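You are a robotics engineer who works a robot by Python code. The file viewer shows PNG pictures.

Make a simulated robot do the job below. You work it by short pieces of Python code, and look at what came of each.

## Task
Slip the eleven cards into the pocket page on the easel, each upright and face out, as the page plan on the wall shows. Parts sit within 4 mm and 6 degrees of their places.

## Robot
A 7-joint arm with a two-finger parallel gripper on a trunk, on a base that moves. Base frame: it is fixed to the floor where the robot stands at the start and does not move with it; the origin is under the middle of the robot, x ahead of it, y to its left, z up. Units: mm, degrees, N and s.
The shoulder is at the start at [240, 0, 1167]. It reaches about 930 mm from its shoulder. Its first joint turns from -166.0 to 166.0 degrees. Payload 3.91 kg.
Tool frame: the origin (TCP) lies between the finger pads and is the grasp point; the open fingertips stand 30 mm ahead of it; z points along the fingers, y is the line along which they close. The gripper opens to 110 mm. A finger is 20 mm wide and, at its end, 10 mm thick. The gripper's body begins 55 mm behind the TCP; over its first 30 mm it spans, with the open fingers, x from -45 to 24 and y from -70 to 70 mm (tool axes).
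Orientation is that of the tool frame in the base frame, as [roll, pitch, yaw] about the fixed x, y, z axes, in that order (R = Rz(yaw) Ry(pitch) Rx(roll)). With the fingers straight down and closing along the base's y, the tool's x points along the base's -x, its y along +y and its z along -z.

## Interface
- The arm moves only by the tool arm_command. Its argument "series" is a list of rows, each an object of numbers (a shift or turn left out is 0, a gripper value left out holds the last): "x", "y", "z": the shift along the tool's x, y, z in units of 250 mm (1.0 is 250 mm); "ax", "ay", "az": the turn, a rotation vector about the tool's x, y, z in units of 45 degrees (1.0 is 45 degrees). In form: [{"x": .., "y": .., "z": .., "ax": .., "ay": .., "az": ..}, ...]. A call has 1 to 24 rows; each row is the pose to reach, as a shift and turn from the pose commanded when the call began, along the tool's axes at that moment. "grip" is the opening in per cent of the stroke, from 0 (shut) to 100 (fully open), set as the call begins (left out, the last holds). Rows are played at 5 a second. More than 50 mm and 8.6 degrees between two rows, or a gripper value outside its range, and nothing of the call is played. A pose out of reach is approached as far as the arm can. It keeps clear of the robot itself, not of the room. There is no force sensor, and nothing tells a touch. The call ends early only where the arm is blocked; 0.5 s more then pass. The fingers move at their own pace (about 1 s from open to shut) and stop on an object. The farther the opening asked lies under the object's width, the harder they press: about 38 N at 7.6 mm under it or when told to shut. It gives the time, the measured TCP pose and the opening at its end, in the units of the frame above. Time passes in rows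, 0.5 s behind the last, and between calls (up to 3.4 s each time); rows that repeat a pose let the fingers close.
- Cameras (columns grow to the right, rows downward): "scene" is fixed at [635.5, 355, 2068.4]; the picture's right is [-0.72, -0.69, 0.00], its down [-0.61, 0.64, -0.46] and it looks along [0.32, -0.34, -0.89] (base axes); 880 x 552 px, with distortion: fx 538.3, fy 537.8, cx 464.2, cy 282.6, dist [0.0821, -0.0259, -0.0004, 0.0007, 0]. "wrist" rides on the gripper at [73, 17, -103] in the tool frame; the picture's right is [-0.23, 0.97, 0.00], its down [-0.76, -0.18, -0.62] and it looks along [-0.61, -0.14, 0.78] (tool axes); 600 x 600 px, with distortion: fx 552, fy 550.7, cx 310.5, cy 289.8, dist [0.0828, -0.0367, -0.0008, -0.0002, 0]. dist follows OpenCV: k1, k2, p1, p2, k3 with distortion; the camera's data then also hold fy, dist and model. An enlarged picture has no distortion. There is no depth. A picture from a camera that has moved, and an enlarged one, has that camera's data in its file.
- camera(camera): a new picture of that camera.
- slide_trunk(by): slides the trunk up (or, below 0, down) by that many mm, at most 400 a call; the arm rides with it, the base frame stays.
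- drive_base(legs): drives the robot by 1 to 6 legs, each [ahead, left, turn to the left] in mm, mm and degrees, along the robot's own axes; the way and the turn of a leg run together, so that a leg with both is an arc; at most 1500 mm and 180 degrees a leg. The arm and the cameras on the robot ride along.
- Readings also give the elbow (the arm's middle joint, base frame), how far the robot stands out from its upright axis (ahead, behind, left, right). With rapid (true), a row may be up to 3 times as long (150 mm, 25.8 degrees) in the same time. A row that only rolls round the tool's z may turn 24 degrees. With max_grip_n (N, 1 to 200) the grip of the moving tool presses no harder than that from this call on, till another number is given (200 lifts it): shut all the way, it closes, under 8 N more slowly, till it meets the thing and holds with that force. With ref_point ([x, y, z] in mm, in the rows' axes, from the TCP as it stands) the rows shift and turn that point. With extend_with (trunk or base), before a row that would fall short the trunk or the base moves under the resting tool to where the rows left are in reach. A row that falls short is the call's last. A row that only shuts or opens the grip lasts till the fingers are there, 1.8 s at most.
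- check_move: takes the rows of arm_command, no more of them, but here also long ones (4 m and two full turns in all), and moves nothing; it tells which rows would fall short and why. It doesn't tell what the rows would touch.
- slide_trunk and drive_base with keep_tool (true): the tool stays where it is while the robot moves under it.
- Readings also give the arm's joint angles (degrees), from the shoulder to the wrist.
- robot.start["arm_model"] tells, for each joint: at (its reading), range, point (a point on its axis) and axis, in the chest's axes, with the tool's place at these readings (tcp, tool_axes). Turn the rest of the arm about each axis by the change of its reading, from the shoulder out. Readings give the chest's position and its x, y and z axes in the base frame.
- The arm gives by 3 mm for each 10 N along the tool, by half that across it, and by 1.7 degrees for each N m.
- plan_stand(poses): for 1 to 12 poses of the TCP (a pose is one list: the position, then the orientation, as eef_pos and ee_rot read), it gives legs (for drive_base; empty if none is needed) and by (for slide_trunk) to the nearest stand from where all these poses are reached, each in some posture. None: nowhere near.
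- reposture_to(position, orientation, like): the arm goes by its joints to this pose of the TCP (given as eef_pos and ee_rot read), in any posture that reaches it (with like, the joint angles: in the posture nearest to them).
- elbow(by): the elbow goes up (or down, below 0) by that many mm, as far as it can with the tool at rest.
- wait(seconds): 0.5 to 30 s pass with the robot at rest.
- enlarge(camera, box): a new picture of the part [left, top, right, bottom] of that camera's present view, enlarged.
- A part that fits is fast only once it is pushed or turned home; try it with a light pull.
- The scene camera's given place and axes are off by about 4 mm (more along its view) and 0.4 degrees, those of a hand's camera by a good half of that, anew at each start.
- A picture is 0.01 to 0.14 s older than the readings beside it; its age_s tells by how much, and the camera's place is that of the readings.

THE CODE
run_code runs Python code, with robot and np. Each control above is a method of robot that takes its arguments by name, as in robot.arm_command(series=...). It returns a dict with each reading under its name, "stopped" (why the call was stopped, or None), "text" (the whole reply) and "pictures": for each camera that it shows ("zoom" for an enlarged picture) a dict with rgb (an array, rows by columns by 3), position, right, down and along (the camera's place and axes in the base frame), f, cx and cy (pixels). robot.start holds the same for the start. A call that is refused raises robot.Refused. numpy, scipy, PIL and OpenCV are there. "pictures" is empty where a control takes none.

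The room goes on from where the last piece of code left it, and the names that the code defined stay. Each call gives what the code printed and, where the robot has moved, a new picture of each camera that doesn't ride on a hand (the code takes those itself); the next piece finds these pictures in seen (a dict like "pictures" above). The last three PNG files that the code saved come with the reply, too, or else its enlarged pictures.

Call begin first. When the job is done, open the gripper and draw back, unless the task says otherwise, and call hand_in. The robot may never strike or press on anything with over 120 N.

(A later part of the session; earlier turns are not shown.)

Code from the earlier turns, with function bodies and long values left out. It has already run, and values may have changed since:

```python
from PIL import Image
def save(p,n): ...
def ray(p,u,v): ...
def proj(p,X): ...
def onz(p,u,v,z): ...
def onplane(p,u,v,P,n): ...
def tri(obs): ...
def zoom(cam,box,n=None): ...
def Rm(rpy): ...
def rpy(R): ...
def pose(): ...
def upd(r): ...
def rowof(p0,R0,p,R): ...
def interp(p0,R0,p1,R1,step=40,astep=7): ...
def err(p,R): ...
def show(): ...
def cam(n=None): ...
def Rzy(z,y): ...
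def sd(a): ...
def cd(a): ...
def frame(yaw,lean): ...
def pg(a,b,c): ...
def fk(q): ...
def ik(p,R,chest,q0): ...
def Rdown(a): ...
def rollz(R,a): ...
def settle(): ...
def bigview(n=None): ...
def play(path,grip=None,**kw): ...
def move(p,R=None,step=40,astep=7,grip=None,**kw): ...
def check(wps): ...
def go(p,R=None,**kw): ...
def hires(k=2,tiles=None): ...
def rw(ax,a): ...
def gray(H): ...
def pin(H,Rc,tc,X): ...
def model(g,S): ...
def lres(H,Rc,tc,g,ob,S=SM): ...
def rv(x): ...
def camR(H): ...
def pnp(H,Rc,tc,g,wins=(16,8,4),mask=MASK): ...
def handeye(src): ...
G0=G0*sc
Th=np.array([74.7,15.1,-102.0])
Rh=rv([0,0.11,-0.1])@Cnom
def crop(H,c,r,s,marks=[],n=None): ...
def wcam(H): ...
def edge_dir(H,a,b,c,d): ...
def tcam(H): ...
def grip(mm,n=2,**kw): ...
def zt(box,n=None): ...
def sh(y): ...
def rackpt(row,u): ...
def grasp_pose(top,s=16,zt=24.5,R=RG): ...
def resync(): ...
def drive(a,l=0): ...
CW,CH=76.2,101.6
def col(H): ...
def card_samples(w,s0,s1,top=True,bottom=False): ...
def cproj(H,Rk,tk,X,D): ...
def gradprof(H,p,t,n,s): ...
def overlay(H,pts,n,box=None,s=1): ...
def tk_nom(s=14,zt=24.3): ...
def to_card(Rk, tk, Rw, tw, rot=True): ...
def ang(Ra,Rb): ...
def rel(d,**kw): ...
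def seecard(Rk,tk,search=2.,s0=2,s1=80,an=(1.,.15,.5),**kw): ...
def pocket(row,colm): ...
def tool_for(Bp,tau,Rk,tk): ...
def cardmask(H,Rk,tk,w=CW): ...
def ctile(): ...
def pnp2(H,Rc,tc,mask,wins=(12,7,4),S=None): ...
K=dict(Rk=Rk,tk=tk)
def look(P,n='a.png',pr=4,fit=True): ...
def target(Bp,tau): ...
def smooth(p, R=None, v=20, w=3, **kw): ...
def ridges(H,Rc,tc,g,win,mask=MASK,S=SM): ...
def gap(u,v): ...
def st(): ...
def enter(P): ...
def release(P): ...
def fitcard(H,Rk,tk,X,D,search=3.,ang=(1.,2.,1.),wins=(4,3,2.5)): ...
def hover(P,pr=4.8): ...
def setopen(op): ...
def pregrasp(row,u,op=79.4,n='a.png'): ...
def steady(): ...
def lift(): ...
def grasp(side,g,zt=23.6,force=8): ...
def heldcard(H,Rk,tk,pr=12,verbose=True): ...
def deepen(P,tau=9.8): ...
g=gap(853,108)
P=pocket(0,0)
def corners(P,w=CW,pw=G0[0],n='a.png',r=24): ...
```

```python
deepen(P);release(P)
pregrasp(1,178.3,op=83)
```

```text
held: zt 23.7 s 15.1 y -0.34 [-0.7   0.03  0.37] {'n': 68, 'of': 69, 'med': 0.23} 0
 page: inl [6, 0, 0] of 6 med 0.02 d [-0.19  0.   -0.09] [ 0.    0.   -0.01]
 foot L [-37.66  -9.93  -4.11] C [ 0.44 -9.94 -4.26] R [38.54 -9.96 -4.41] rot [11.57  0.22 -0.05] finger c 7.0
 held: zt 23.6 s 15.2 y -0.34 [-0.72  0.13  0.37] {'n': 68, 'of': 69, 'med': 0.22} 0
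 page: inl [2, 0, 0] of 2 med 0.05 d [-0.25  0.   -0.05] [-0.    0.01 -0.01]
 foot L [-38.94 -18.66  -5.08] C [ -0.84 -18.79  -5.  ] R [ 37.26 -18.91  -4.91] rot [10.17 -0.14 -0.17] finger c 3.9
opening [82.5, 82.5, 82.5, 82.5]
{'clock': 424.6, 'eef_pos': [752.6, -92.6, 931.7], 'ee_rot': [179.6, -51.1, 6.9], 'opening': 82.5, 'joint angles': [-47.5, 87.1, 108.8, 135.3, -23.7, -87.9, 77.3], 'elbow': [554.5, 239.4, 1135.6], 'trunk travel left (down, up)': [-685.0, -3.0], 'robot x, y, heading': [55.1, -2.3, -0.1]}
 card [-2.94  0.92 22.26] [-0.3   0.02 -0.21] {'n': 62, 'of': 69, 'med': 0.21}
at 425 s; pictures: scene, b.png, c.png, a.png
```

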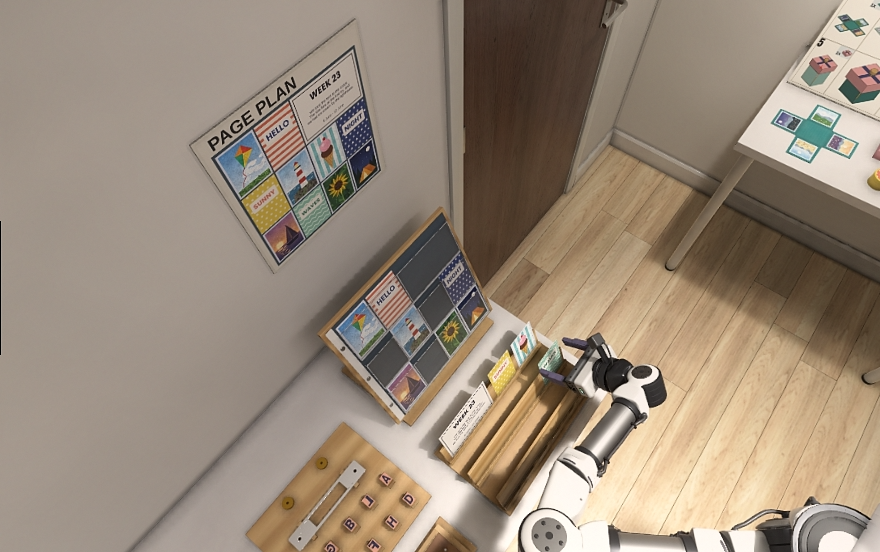

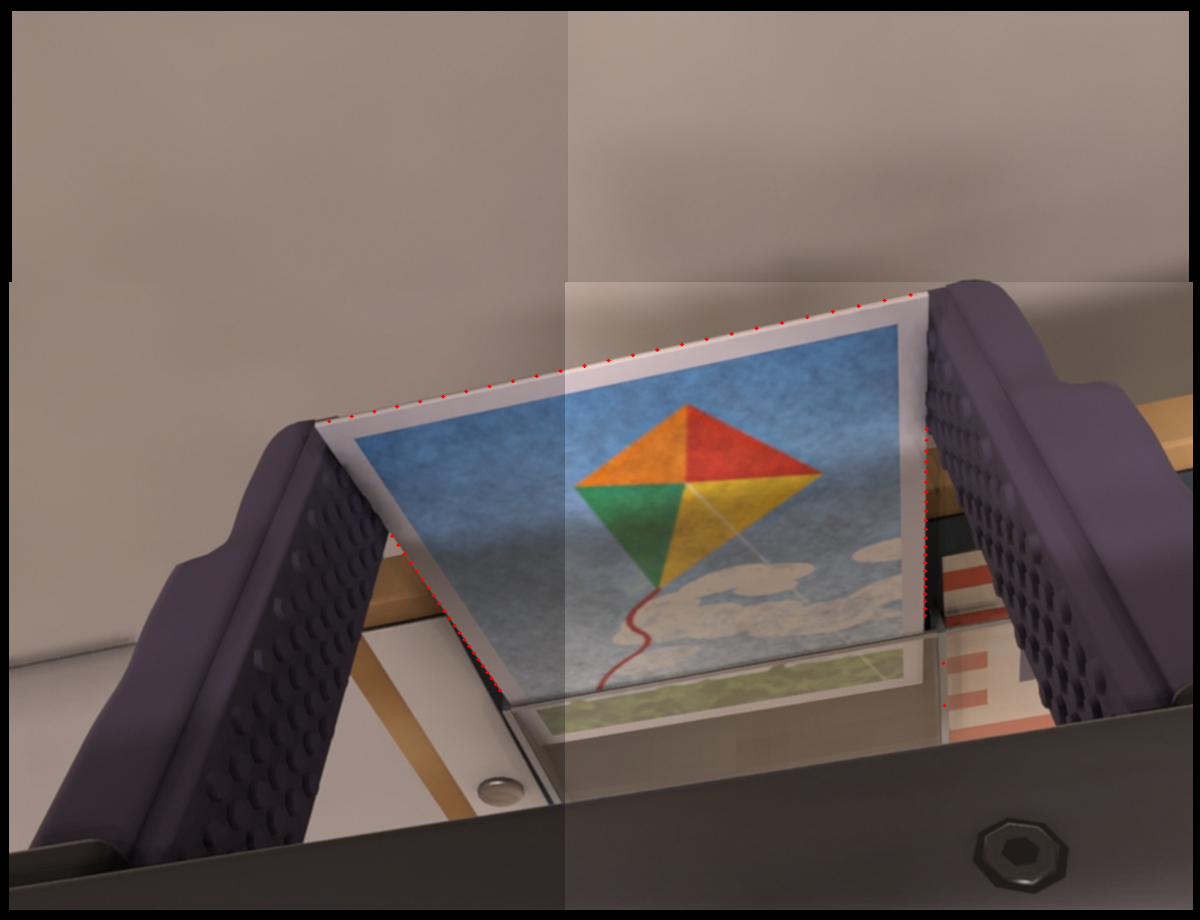

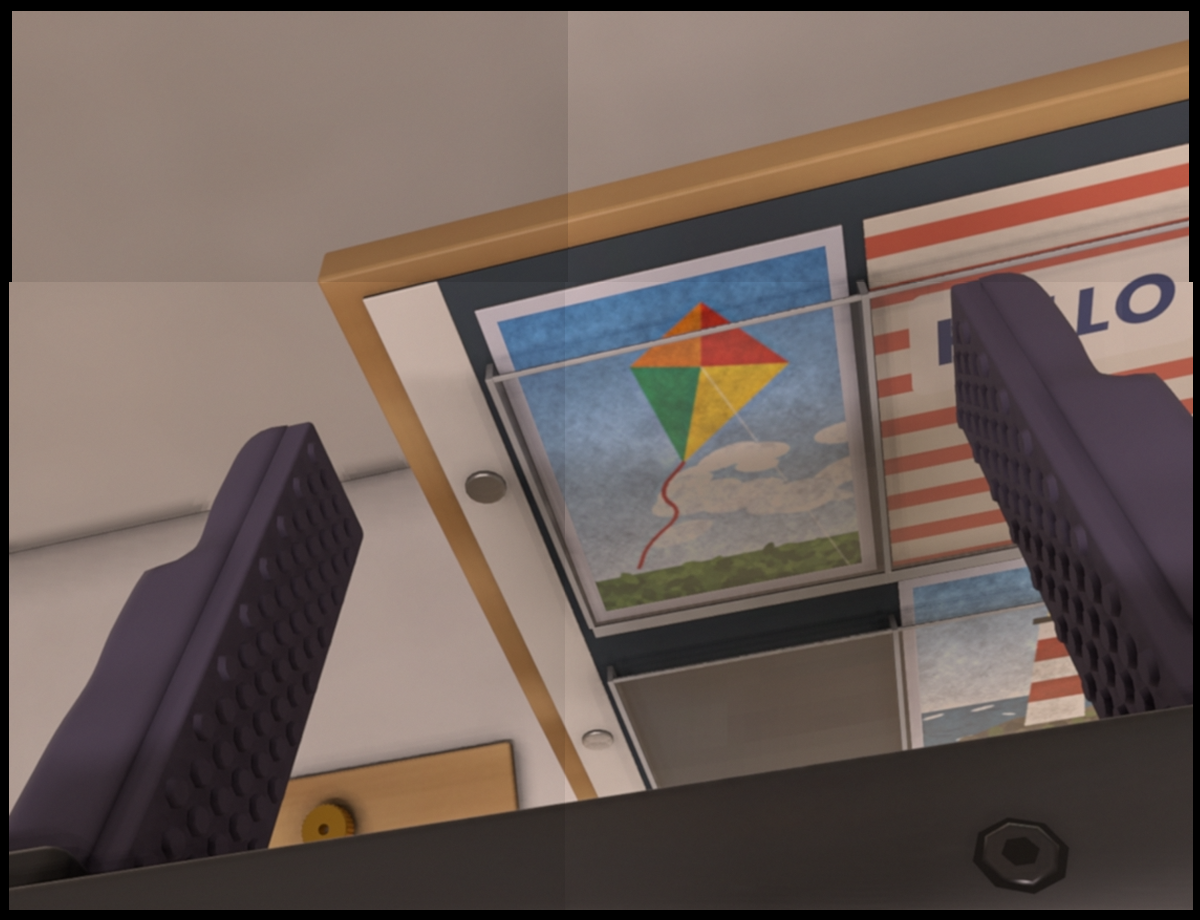

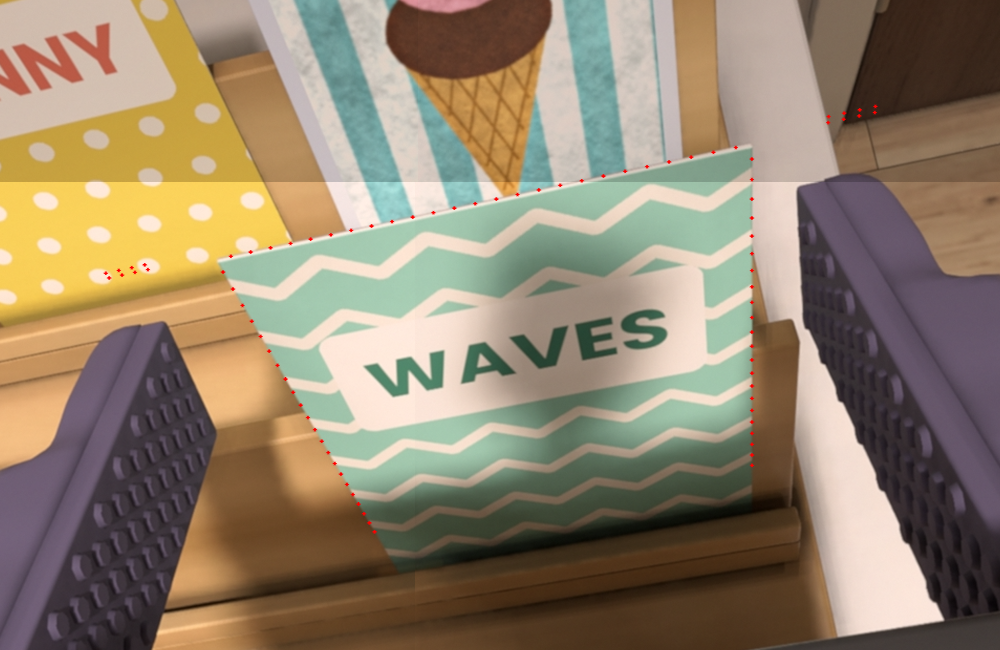

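```python
grasp(0,13);lift();P=pocket(2,1);hover(P);corners(P,n='b.png')
```

```text
aim y 0.00
 card [-0.32 -0.35 20.21] [0.1  0.   0.08] {'n': 69, 'of': 69, 'med': 0.02}
 card [ 0.5   0.09 15.48] [ 0.25  0.07 -0.01] {'n': 69, 'of': 69, 'med': 0.04}
 card [ 0.88 -0.22 12.2 ] [ 0.11 -0.02  0.1 ] {'n': 68, 'of': 69, 'med': 0.04}
 card [-0.77  0.28 10.02] [ 0.14 -0.03  0.1 ] {'n': 69, 'of': 69, 'med': 0.03}
 card [ 0.26 -0.64  3.88] [ 0.1  -0.02  0.11] {'n': 69, 'of': 69, 'med': 0.02}
 card [-0.85  0.01 -1.19] [ 0.1  -0.01  0.1 ] {'n': 69, 'of': 69, 'med': 0.06}
opening 75.4
 card [-0.86 -0.34 -1.15] [ 0.04 -0.04  0.2 ] {'n': 68, 'of': 69, 'med': 0.03}
hold [75.4, 75.4, 75.4, 75.4]
 held: zt 22.8 s 13.2 y -0.26 [0.44 0.03 0.08] {'n': 87, 'of': 94, 'med': 0.03} -0.7
opening 75.4
{'clock': 447.0, 'eef_pos': [974.9, 106.7, 1056.7], 'ee_rot': [-179.7, -57.7, 6.1], 'opening': 75.4, 'joint angles': [-59.6, 92.4, 92.7, 99.6, -41.4, -52.3, 114.3], 'elbow': [502.9, 291.2, 1181.2], 'trunk travel left (down, up)': [-685.0, -3.0], 'robot x, y, heading': [55.1, -2.3, -0.1]}
 held: zt 22.6 s 13.3 y -0.32 [ 0.42 -0.05  0.16] {'n': 87, 'of': 94, 'med': 0.12} -0.7
 page: inl [20, 38, 0] of 60 med 0.12 d [ 0.09 -0.71  0.77] [-0.01  0.05  0.14]
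 foot L [-38.99  14.89  16.76] C [-0.89 14.79 16.91] R [37.21 14.7  17.06] rot [12.12 -0.24 -0.12] finger c 28.3
 held: zt 22.7 s 13.3 y -0.37 [ 0.33 -0.1   0.22] {'n': 91, 'of': 94, 'med': 0.05} -0.7
 page: inl [14, 46, 0] of 65 med 0.21 d [0.95 0.12 0.83] [ 0.03 -0.06  0.1 ]
 foot L [-37.14   8.15   3.11] C [0.96 8.26 3.12] R [39.06  8.36  3.13] rot [11.84 -0.    0.16] finger c 14.1
 held: zt 22.8 s 13.9 y -0.35 [ 0.08 -0.09  0.2 ] {'n': 92, 'of': 94, 'med': 0.1} 0
 page: inl [13, 45, 0] of 61 med 0.17 d [-0.26  0.09  0.48] [-0.03 -0.05  0.09]
 foot L [-38.01   4.57  -1.72] C [ 0.09  4.66 -1.71] R [38.19  4.76 -1.69] rot [11.56 -0.01  0.15] finger c 8.9
at 451 s; pictures: scene, a.png, b.png
```

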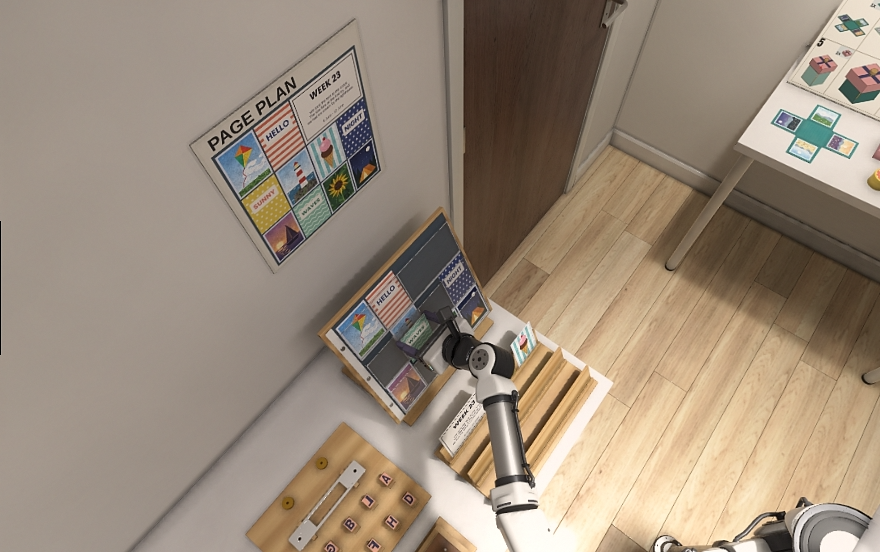

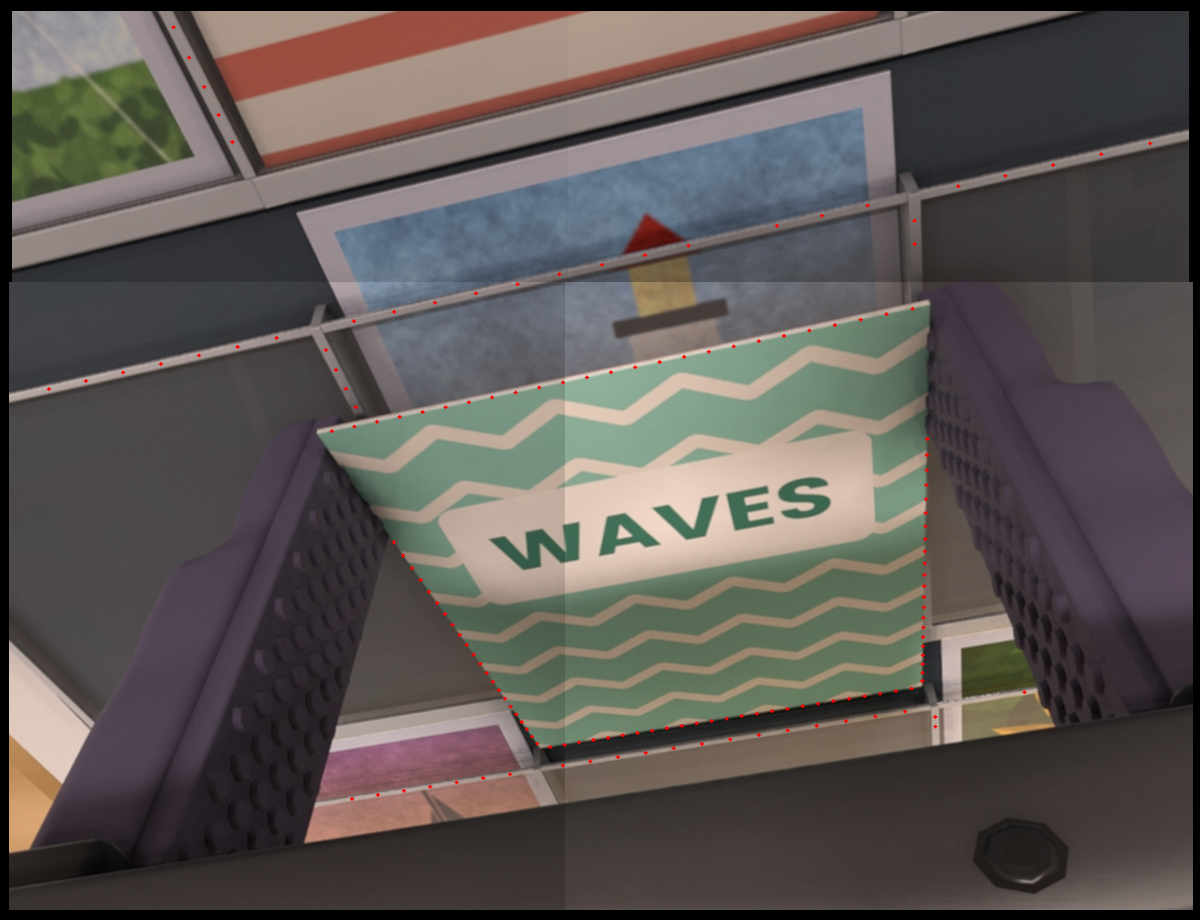

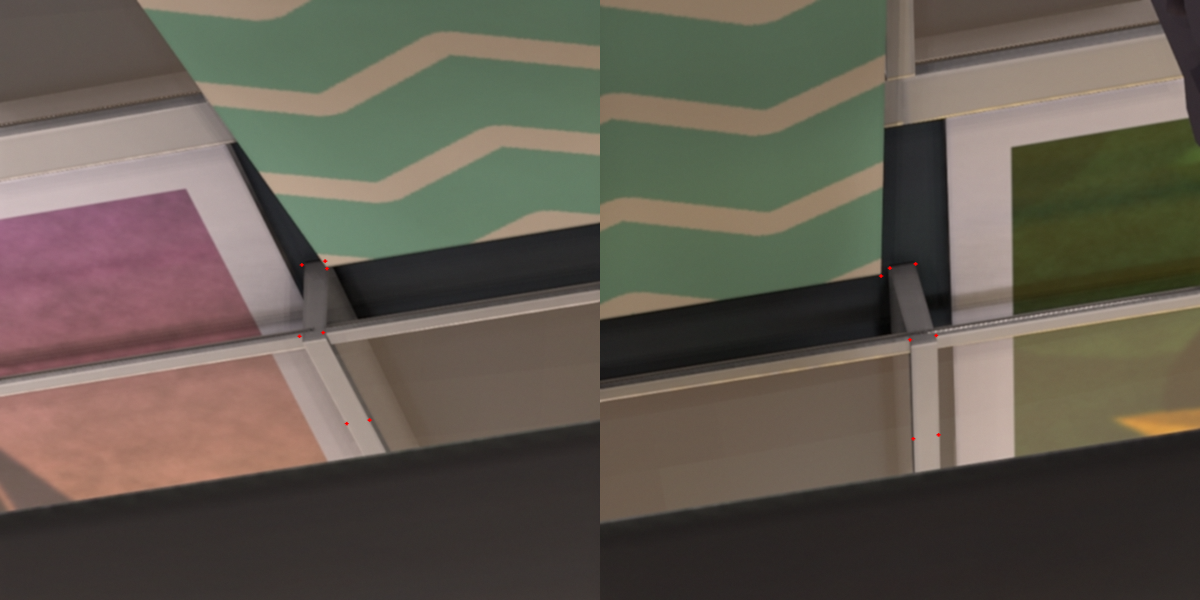

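```python
smooth(*target(P+[.1,3,-2.9],12),v=3,w=1.5);settle();look(P,None,pr=2)
enter(P);deepen(P,10.1);release(P);resync()
pregrasp(2,178.3)
```

```text
held: zt 22.8 s 13.9 y -0.36 [ 0.09 -0.08  0.19] {'n': 91, 'of': 94, 'med': 0.04} 0
 page: inl [12, 45, 0] of 61 med 0.18 d [ 0.14 -0.52  0.76] [ 0.01 -0.05  0.1 ]
 foot L [-38.34   2.75  -3.25] C [-0.24  2.66 -3.34] R [37.86  2.57 -3.43] rot [11.97  0.12 -0.15] finger c 7.8
 held: zt 22.9 s 13.7 y -0.33 [-0.15 -0.06  0.18] {'n': 61, 'of': 69, 'med': 0.12} 0
 page: inl [15, 42, 0] of 60 med 0.14 d [ 0.08 -0.82  1.1 ] [-0.07 -0.07  0.07]
 foot L [-38.77  -2.45  -3.24] C [-0.67 -2.3  -3.24] R [37.43 -2.14 -3.24] rot [12.01  0.02  0.23] finger c 8.3
 held: zt 22.9 s 13.7 y -0.34 [-0.11 -0.06  0.18] {'n': 66, 'of': 69, 'med': 0.03} 0
 page: inl [19, 31, 0] of 50 med 0.12 d [-0.05 -0.21  0.4 ] [-0.11 -0.07  0.11]
 foot L [-38.31  -9.53  -4.3 ] C [-0.21 -9.62 -4.4 ] R [37.89 -9.7  -4.5 ] rot [11.69  0.14 -0.14] finger c 6.4
 held: zt 22.9 s 13.8 y -0.34 [ 0.25 -0.08  0.19] {'n': 67, 'of': 69, 'med': 0.04} 0
 page: inl [23, 24, 0] of 49 med 0.12 d [0.66 0.19 0.78] [-0.1   0.06  0.13]
 foot L [-37.13 -19.61  -3.96] C [  0.97 -19.6   -3.95] R [ 39.07 -19.59  -3.95] rot [10.17 -0.01  0.02] finger c 4.4
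opening [79.7, 79.7, 79.7, 79.7]
{'clock': 470.1, 'eef_pos': [827.8, -85.9, 927.5], 'ee_rot': [-179.9, -51.1, 6.2], 'opening': 79.7, 'joint angles': [-46.9, 82.9, 104.6, 122.7, -24.3, -80.5, 87.2], 'elbow': [560.7, 236.9, 1115.4], 'trunk travel left (down, up)': [-685.0, -3.0], 'robot x, y, heading': [55.1, -2.3, -0.1]}
 card [-0.51 -0.55 20.1 ] [-0.22  0.02  0.16] {'n': 61, 'of': 69, 'med': 0.2}
at 470 s; pictures: scene, b.png, c.png, a.png
```

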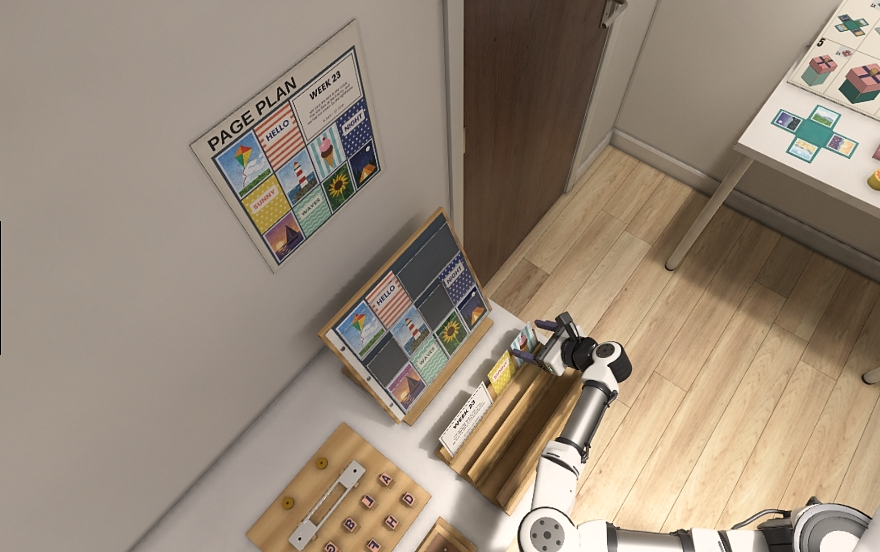

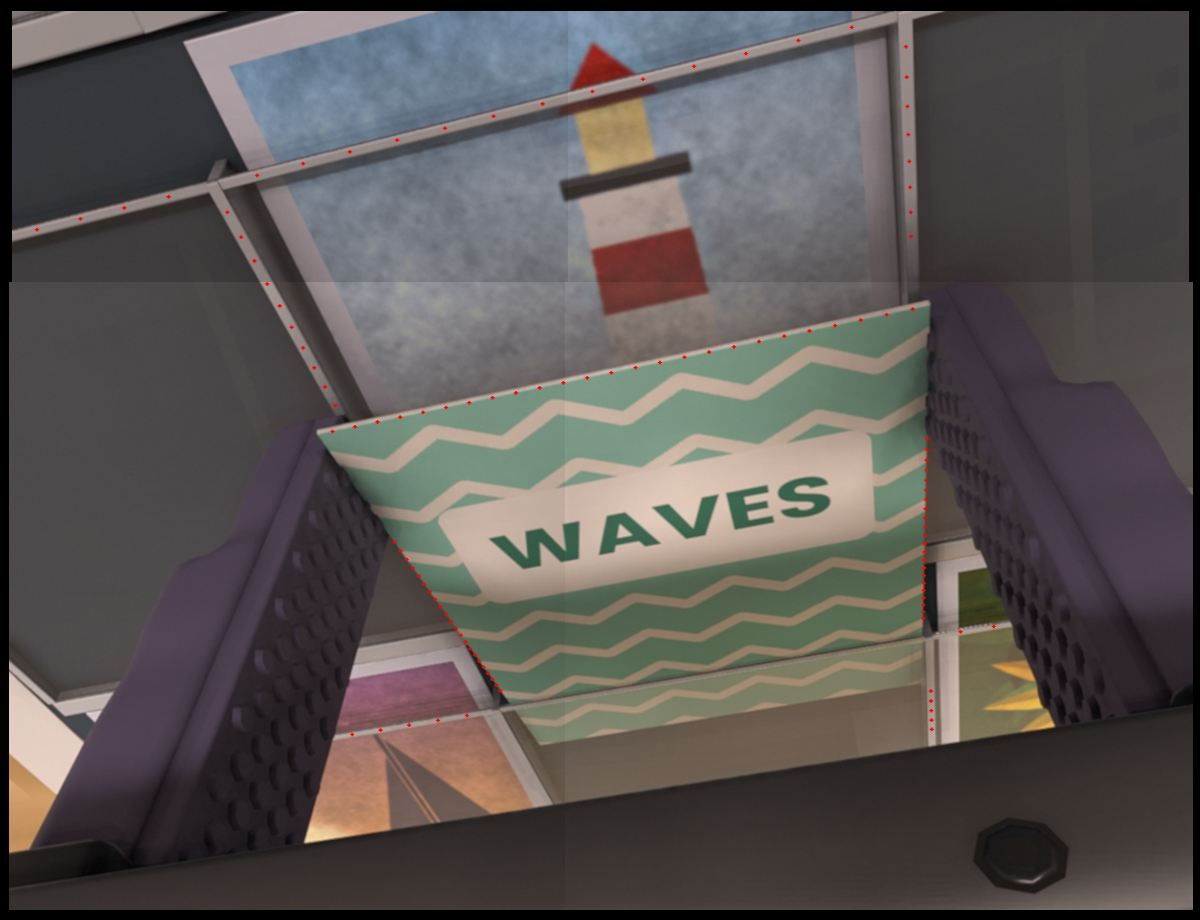

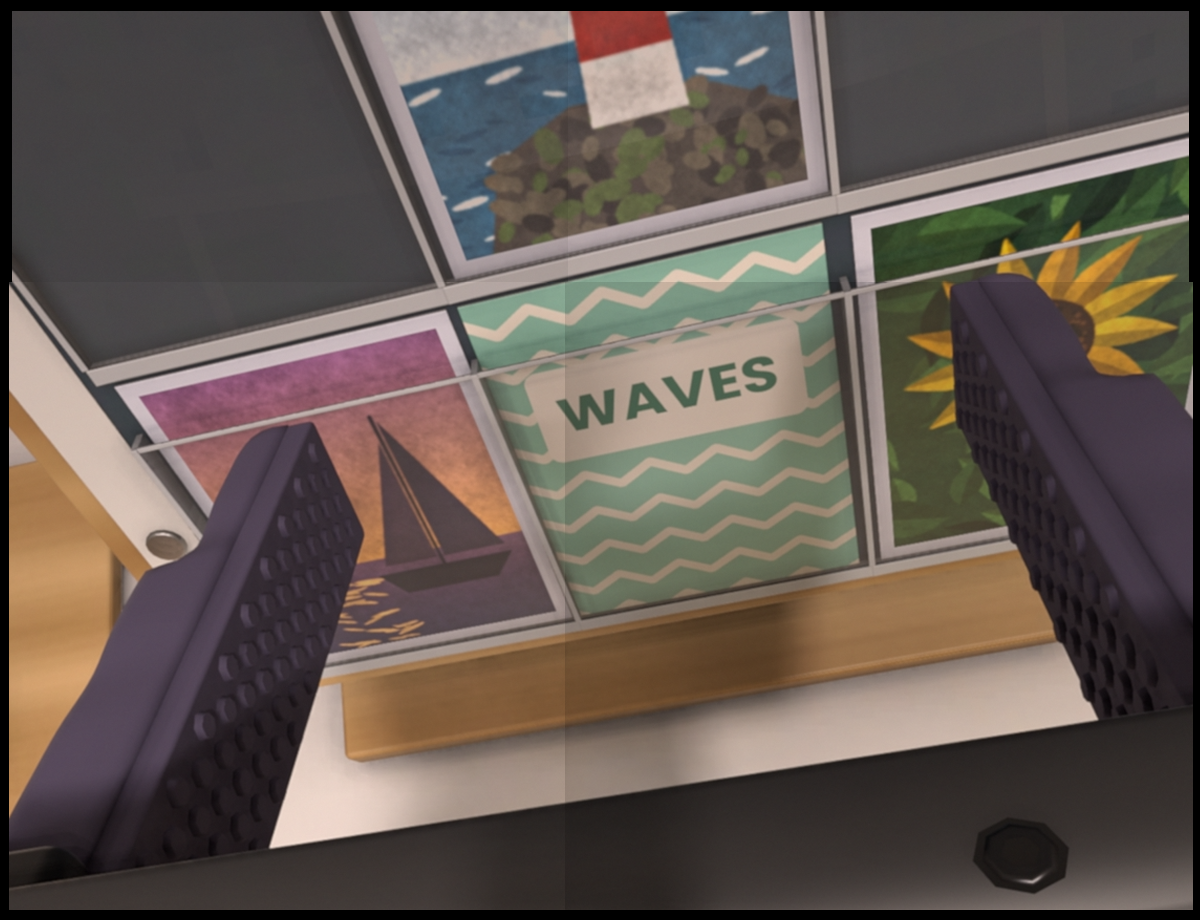

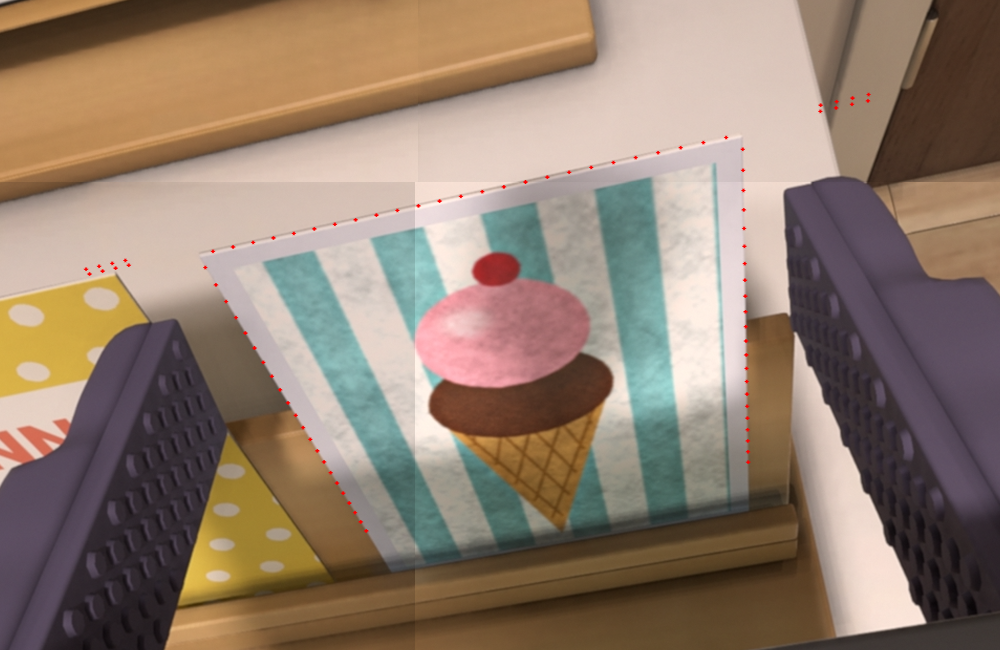

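```python
g=gap(116,274);grasp(-1,g-.5);lift();P=pocket(1,2);hover(P);corners(P,n='b.png')
```

```text
gap 12.483506718847067 [-50.58   0.33   0.  ]
aim y -0.91
 card [-0.22 -0.86 20.98] [ 0.2  -0.34 -0.29] {'n': 62, 'of': 69, 'med': 0.16}
 card [-0.27 -0.91 15.98] [ 0.26  0.11 -0.3 ] {'n': 62, 'of': 69, 'med': 0.03}
 card [ 0.07 -1.07 12.55] [ 0.04 -0.   -0.19] {'n': 65, 'of': 69, 'med': 0.07}
 card [0.7  0.5  9.24] [ 0.21  0.07 -0.29] {'n': 63, 'of': 69, 'med': 0.24}
 card [ 0.08 -0.17 20.02] [ 0.06  0.03 -0.21] {'n': 61, 'of': 69, 'med': 0.25}
 card [ 0.51 -0.55 15.44] [ 0.18  0.09 -0.26] {'n': 63, 'of': 69, 'med': 0.07}
 card [-1.26 -1.52 13.12] [ 0.37  0.1  -0.33] {'n': 64, 'of': 69, 'med': 0.08}
 card [ 0.28 -0.96  8.8 ] [ 0.22  0.04 -0.28] {'n': 65, 'of': 69, 'med': 0.24}
 card [-0.56 -0.67  3.51] [ 0.17 -0.   -0.26] {'n': 61, 'of': 69, 'med': 0.21}
 card [ 1.86 -0.97 -0.7 ] [ 0.33  0.04 -0.31] {'n': 63, 'of': 69, 'med': 0.22}
opening 75.7
 card [ 1.8  -0.16 -0.82] [ 0.27 -0.07 -0.14] {'n': 59, 'of': 69, 'med': 0.25}
hold [75.7, 75.7, 75.7, 75.7]
 held: zt 24.4 s 15.9 y -0.16 [ 0.23 -0.41 -0.28] {'n': 86, 'of': 94, 'med': 0.24} -0.7
opening 75.7
{'clock': 497.5, 'eef_pos': [1028.0, 31.3, 1149.7], 'ee_rot': [179.6, -57.5, 7.5], 'opening': 75.7, 'joint angles': [-45.0, 96.0, 83.0, 87.0, -48.7, -61.7, 120.5], 'elbow': [570.5, 227.1, 1212.6], 'trunk travel left (down, up)': [-685.0, -3.0], 'robot x, y, heading': [55.1, -2.3, -0.1]}
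 held: zt 24.3 s 16.6 y -0.26 [-0.08 -0.49 -0.09] {'n': 87, 'of': 94, 'med': 0.22} 0
 page: inl [8, 30, 2] of 42 med 0.16 d [ 1.49 -1.07  1.3 ] [ 0.01 -0.27 -0.  ]
 foot L [-37.82  13.42  17.52] C [ 0.28 13.48 17.39] R [38.38 13.54 17.26] rot [11.68  0.2   0.08] finger c 28.7
 held: zt 24.4 s 16.6 y -0.31 [-0.15 -0.53 -0.06] {'n': 91, 'of': 94, 'med': 0.06} 0
 page: inl [4, 40, 2] of 47 med 0.16 d [-0.1   0.67  0.15] [ 0.03 -0.22  0.13]
 foot L [-39.06   8.57   2.6 ] C [-0.96  8.5   2.52] R [37.14  8.42  2.45] rot [11.91  0.1  -0.12] finger c 14.3
 held: zt 24.1 s 16.1 y -0.27 [ 0.16 -0.49 -0.1 ] {'n': 91, 'of': 94, 'med': 0.01} -0.7
 page: inl [4, 40, 2] of 46 med 0.17 d [ 1.89 -0.21  0.01] [-0.09 -0.22  0.07]
 foot L [-37.54   3.61  -3.87] C [ 0.56  3.67 -3.9 ] R [38.66  3.73 -3.93] rot [12.38  0.06  0.09] finger c 8.5
at 502 s; pictures: scene, a.png, b.png
```

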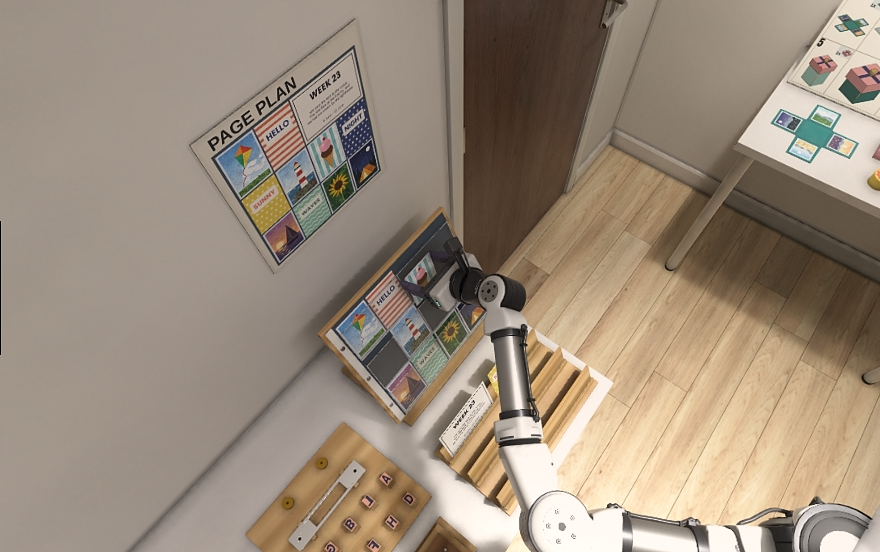

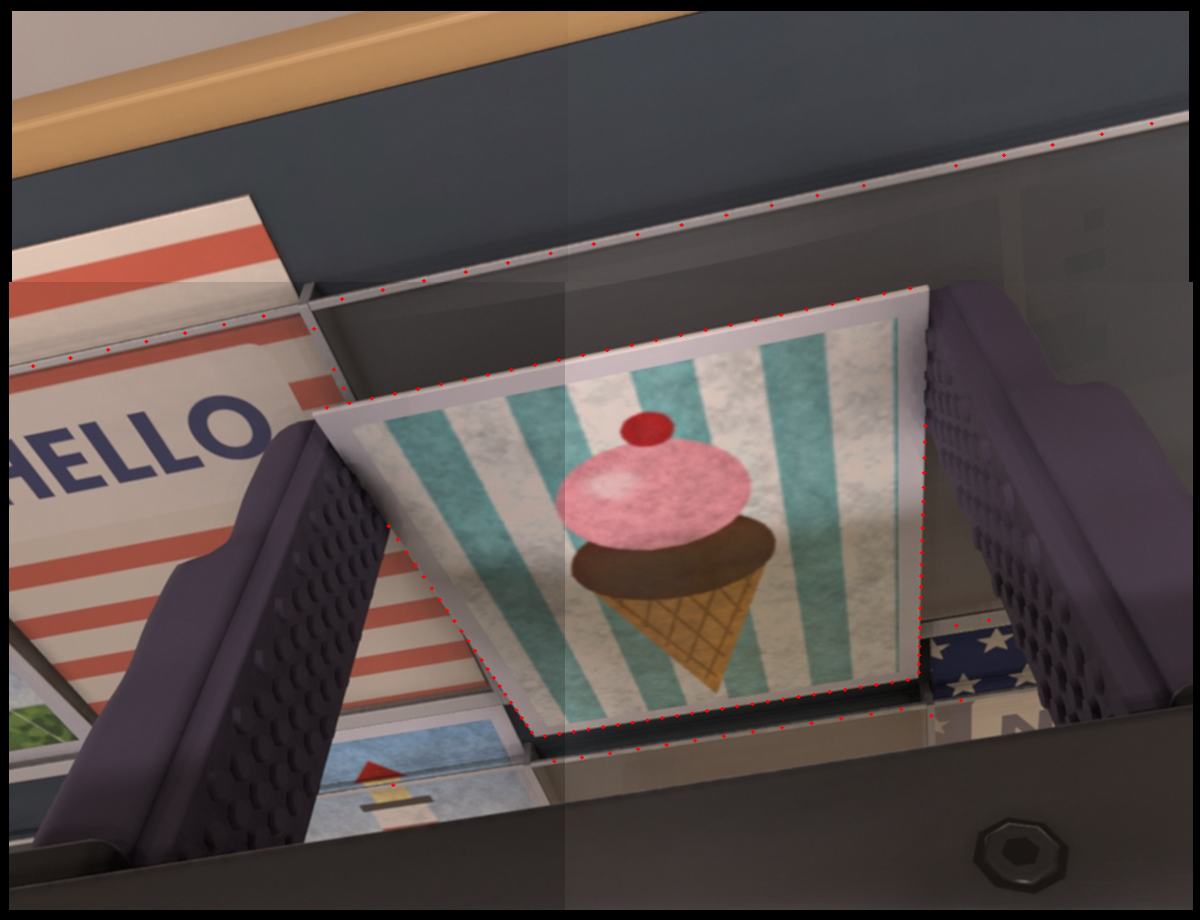

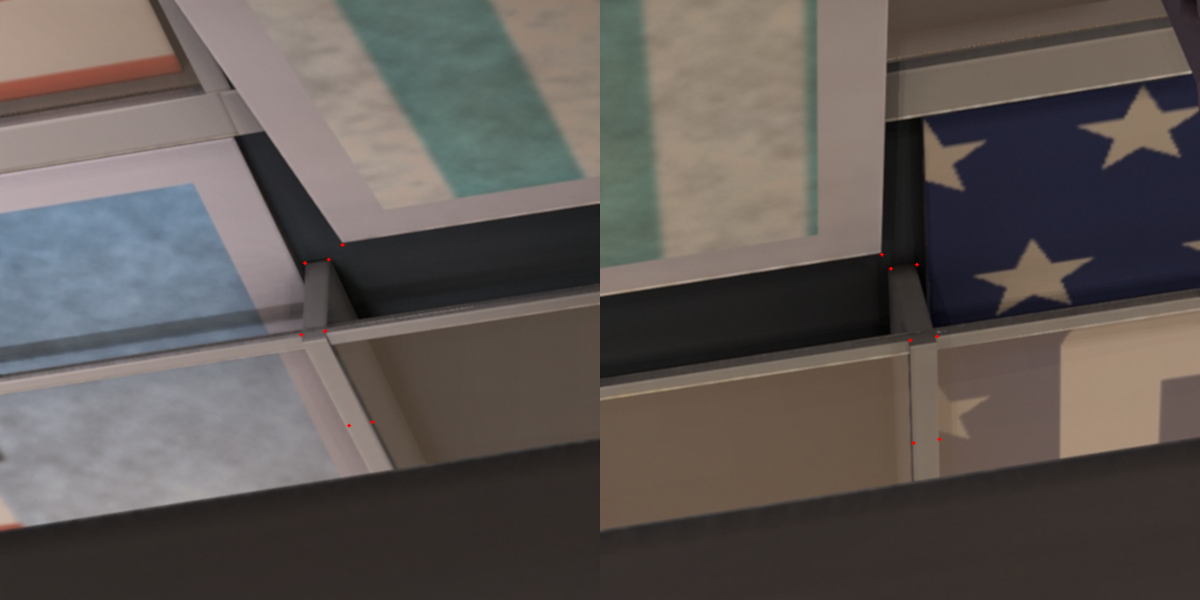

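```python
enter(P);deepen(P,10.1);release(P)
pregrasp(2,89.3)
```

```text
held: zt 24.2 s 16.0 y -0.34 [-0.05 -0.55 -0.03] {'n': 65, 'of': 69, 'med': 0.24} -0.7
 page: inl [7, 26, 1] of 34 med 0.13 d [ 1.36 -0.65  1.09] [-0.08 -0.52 -0.16]
 foot L [-38.14  -3.1   -2.09] C [-0.05 -3.14 -2.31] R [38.05 -3.19 -2.53] rot [11.53  0.33 -0.1 ] finger c 8.6
 held: zt 24.2 s 15.9 y -0.31 [-0.13 -0.52 -0.05] {'n': 67, 'of': 69, 'med': 0.24} -0.7
 page: inl [10, 24, 1] of 35 med 0.08 d [ 1.26  0.12 -0.04] [-0.15 -0.14 -0.  ]
 foot L [-37.77  -9.94  -4.06] C [ 0.33 -9.85 -3.79] R [38.43 -9.77 -3.52] rot [11.63 -0.39  0.16] finger c 7.9
 held: zt 24.0 s 16.1 y -0.42 [-0.13 -0.63  0.06] {'n': 67, 'of': 69, 'med': 0.19} -0.7
 page: inl [15, 18, 0] of 33 med 0.08 d [ 0.86  0.61 -0.02] [-0.13 -0.11  0.01]
 foot L [-38.69 -17.82  -4.45] C [ -0.6  -17.77  -4.13] R [ 37.5  -17.72  -3.82] rot [10.15 -0.47  0.11] finger c 4.9
opening [79.5, 79.5, 79.5, 79.5]
{'clock': 519.2, 'eef_pos': [816.5, 2.8, 928.9], 'ee_rot': [-179.9, -51.0, 6.5], 'opening': 79.5, 'joint angles': [-62.6, 81.0, 104.6, 127.1, -22.9, -73.2, 96.0], 'elbow': [485.8, 297.9, 1108.3], 'trunk travel left (down, up)': [-685.0, -3.0], 'robot x, y, heading': [55.1, -2.3, -0.1]}
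 card [-1.26 -0.52 21.16] [-0.02 -0.16  0.09] {'n': 68, 'of': 69, 'med': 0.07}
at 519 s; pictures: scene, b.png, c.png, a.png
```

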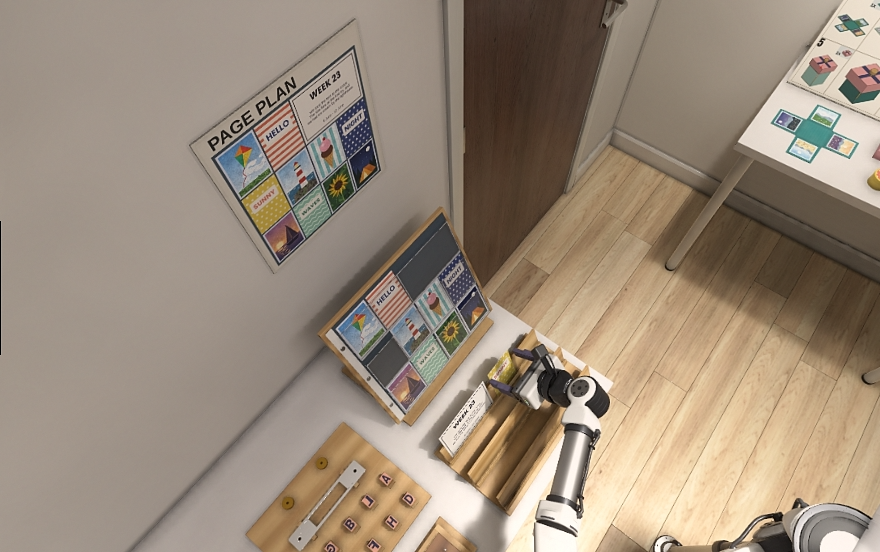

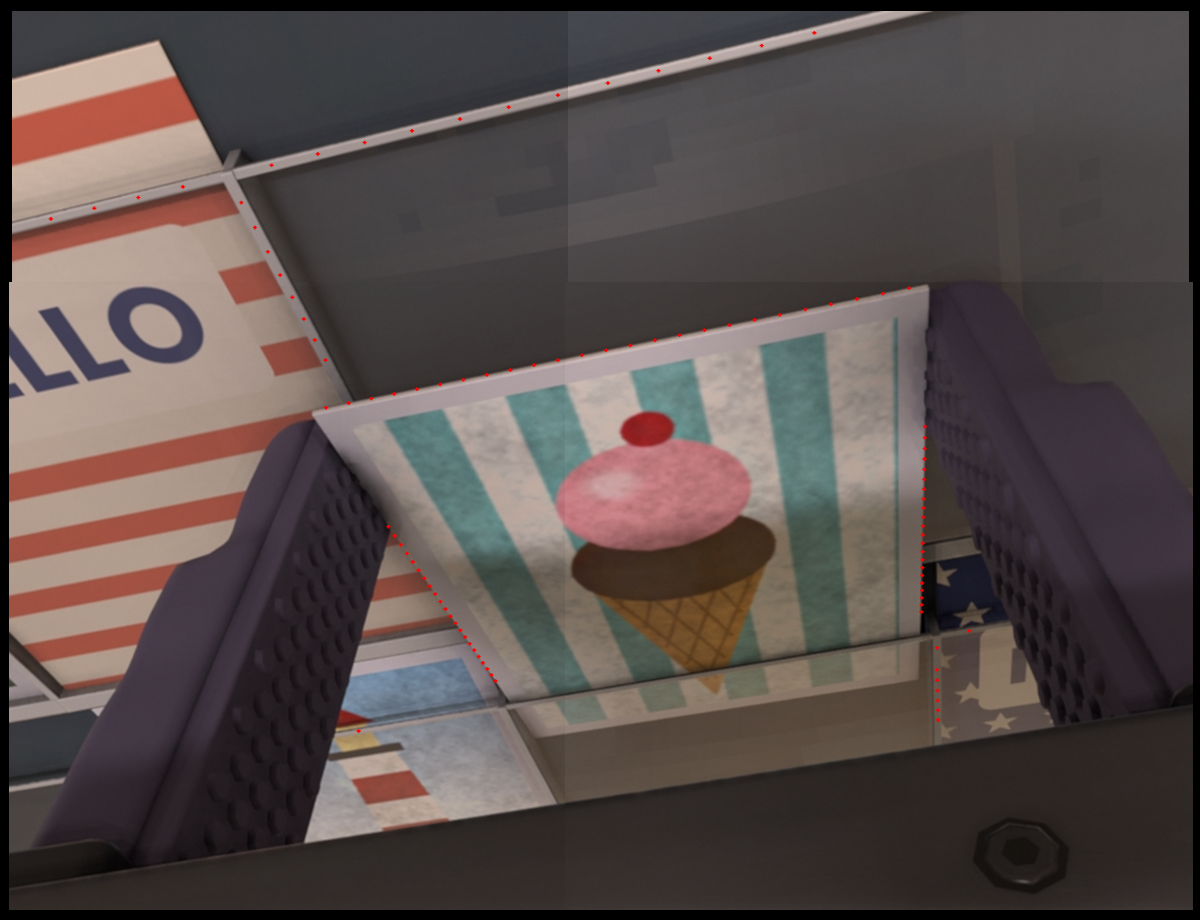

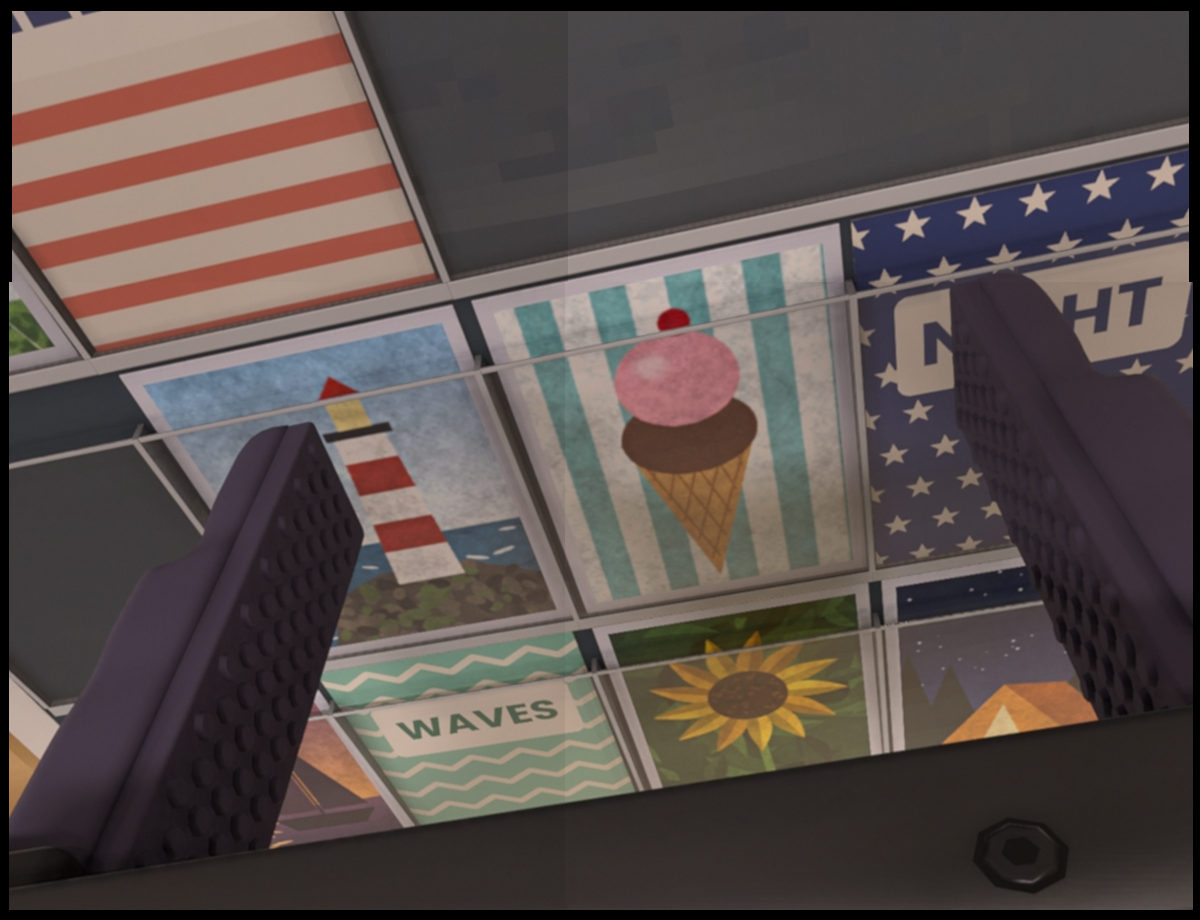

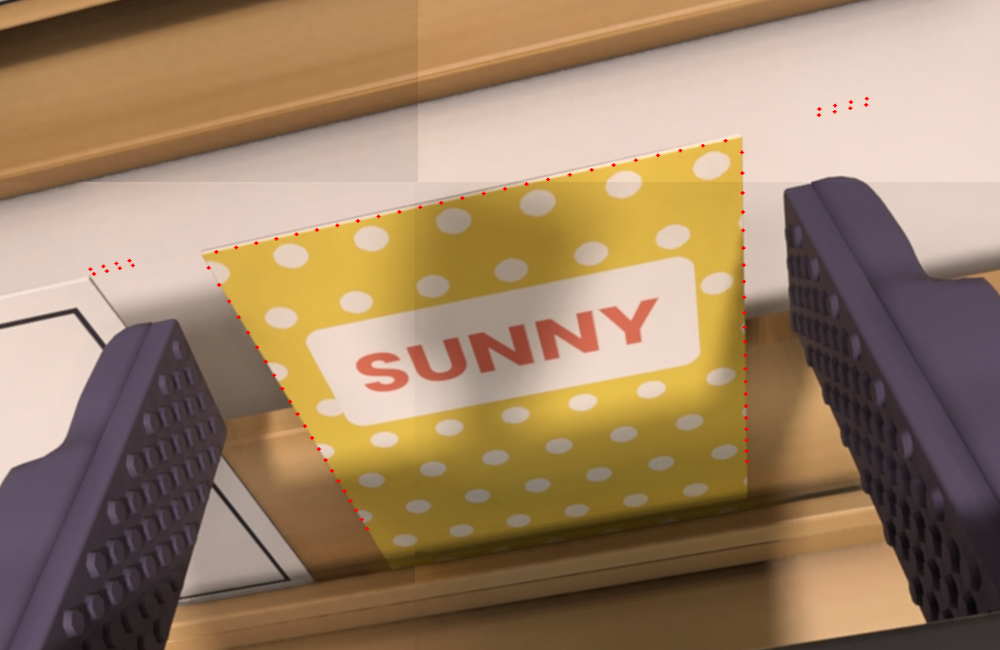

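```python
g=gap(90,277);setopen(82.5);grasp(0,g);lift();P=pocket(1,0);hover(P);corners(P,n='b.png')
```

```text
gap 16.815280226718066 [-54.92   0.99   0.  ]
opening [82.9, 82.9, 82.9, 82.9]
aim y 0.00
 card [ 0.81  0.35 20.12] [ 0.06 -0.1   0.03] {'n': 68, 'of': 69, 'med': 0.06}
 card [-0.46 -0.43 16.18] [-0.04 -0.13  0.03] {'n': 69, 'of': 69, 'med': 0.21}
 card [-0.28 -0.08 13.27] [-0.1  -0.14  0.07] {'n': 69, 'of': 69, 'med': 0.03}
 card [0.17 0.98 7.79] [ 0.12 -0.04 -0.03] {'n': 66, 'of': 69, 'med': 0.13}
 card [-0.58 -0.79  4.87] [-0.1  -0.17  0.07] {'n': 69, 'of': 69, 'med': 0.18}
 card [ 0.25  0.54 -0.19] [ 0.   -0.09  0.01] {'n': 68, 'of': 69, 'med': 0.03}
opening 75.7
 card [-0.21 -0.28 -0.72] [-0.17 -0.17 -0.06] {'n': 69, 'of': 69, 'med': 0.05}
hold [75.7, 75.7, 75.7, 75.7]
 held: zt 23.5 s 13.8 y -0.35 [ 0.08 -0.16 -0.04] {'n': 90, 'of': 94, 'med': 0.21} -0.7
opening 75.7
{'clock': 545.9, 'eef_pos': [1009.6, 190.9, 1151.0], 'ee_rot': [179.7, -57.8, 7.4], 'opening': 75.7, 'joint angles': [-60.1, 95.3, 82.3, 84.9, -58.5, -50.9, 136.2], 'elbow': [502.5, 291.4, 1205.5], 'trunk travel left (down, up)': [-685.0, -3.0], 'robot x, y, heading': [55.1, -2.3, -0.1]}
 held: zt 23.6 s 14.4 y -0.26 [-0.19 -0.15 -0.08] {'n': 92, 'of': 94, 'med': 0.06} 0
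 page: inl [20, 18, 0] of 39 med 0.12 d [ 1.22 -1.54 -0.01] [ 0.02 -0.17 -0.01]
 foot L [-38.27  12.86  17.53] C [-0.17 13.06 17.19] R [37.93 13.25 16.86] rot [11.8   0.53  0.24] finger c 28.5
 held: zt 23.6 s 14.3 y -0.19 [-0.3  -0.14 -0.13] {'n': 91, 'of': 94, 'med': 0.08} 0
 page: inl [9, 27, 0] of 38 med 0.20 d [ 0.5  -0.05  0.24] [-0.12 -0.1  -0.05]
 foot L [-38.29   8.96   1.39] C [-0.19  8.77  1.5 ] R [37.91  8.58  1.62] rot [11.84 -0.2  -0.27] finger c 13.3
 held: zt 23.6 s 14.5 y -0.18 [-0.33 -0.11 -0.13] {'n': 91, 'of': 94, 'med': 0.24} -0.7
 page: inl [12, 29, 0] of 43 med 0.18 d [-0.12 -1.05  0.26] [-0.06 -0.03  0.14]
 foot L [-38.19   3.87  -0.99] C [-0.09  3.69 -0.88] R [38.01  3.51 -0.78] rot [11.8  -0.18 -0.26] finger c 10.8
at 550 s; pictures: scene, a.png, b.png
```

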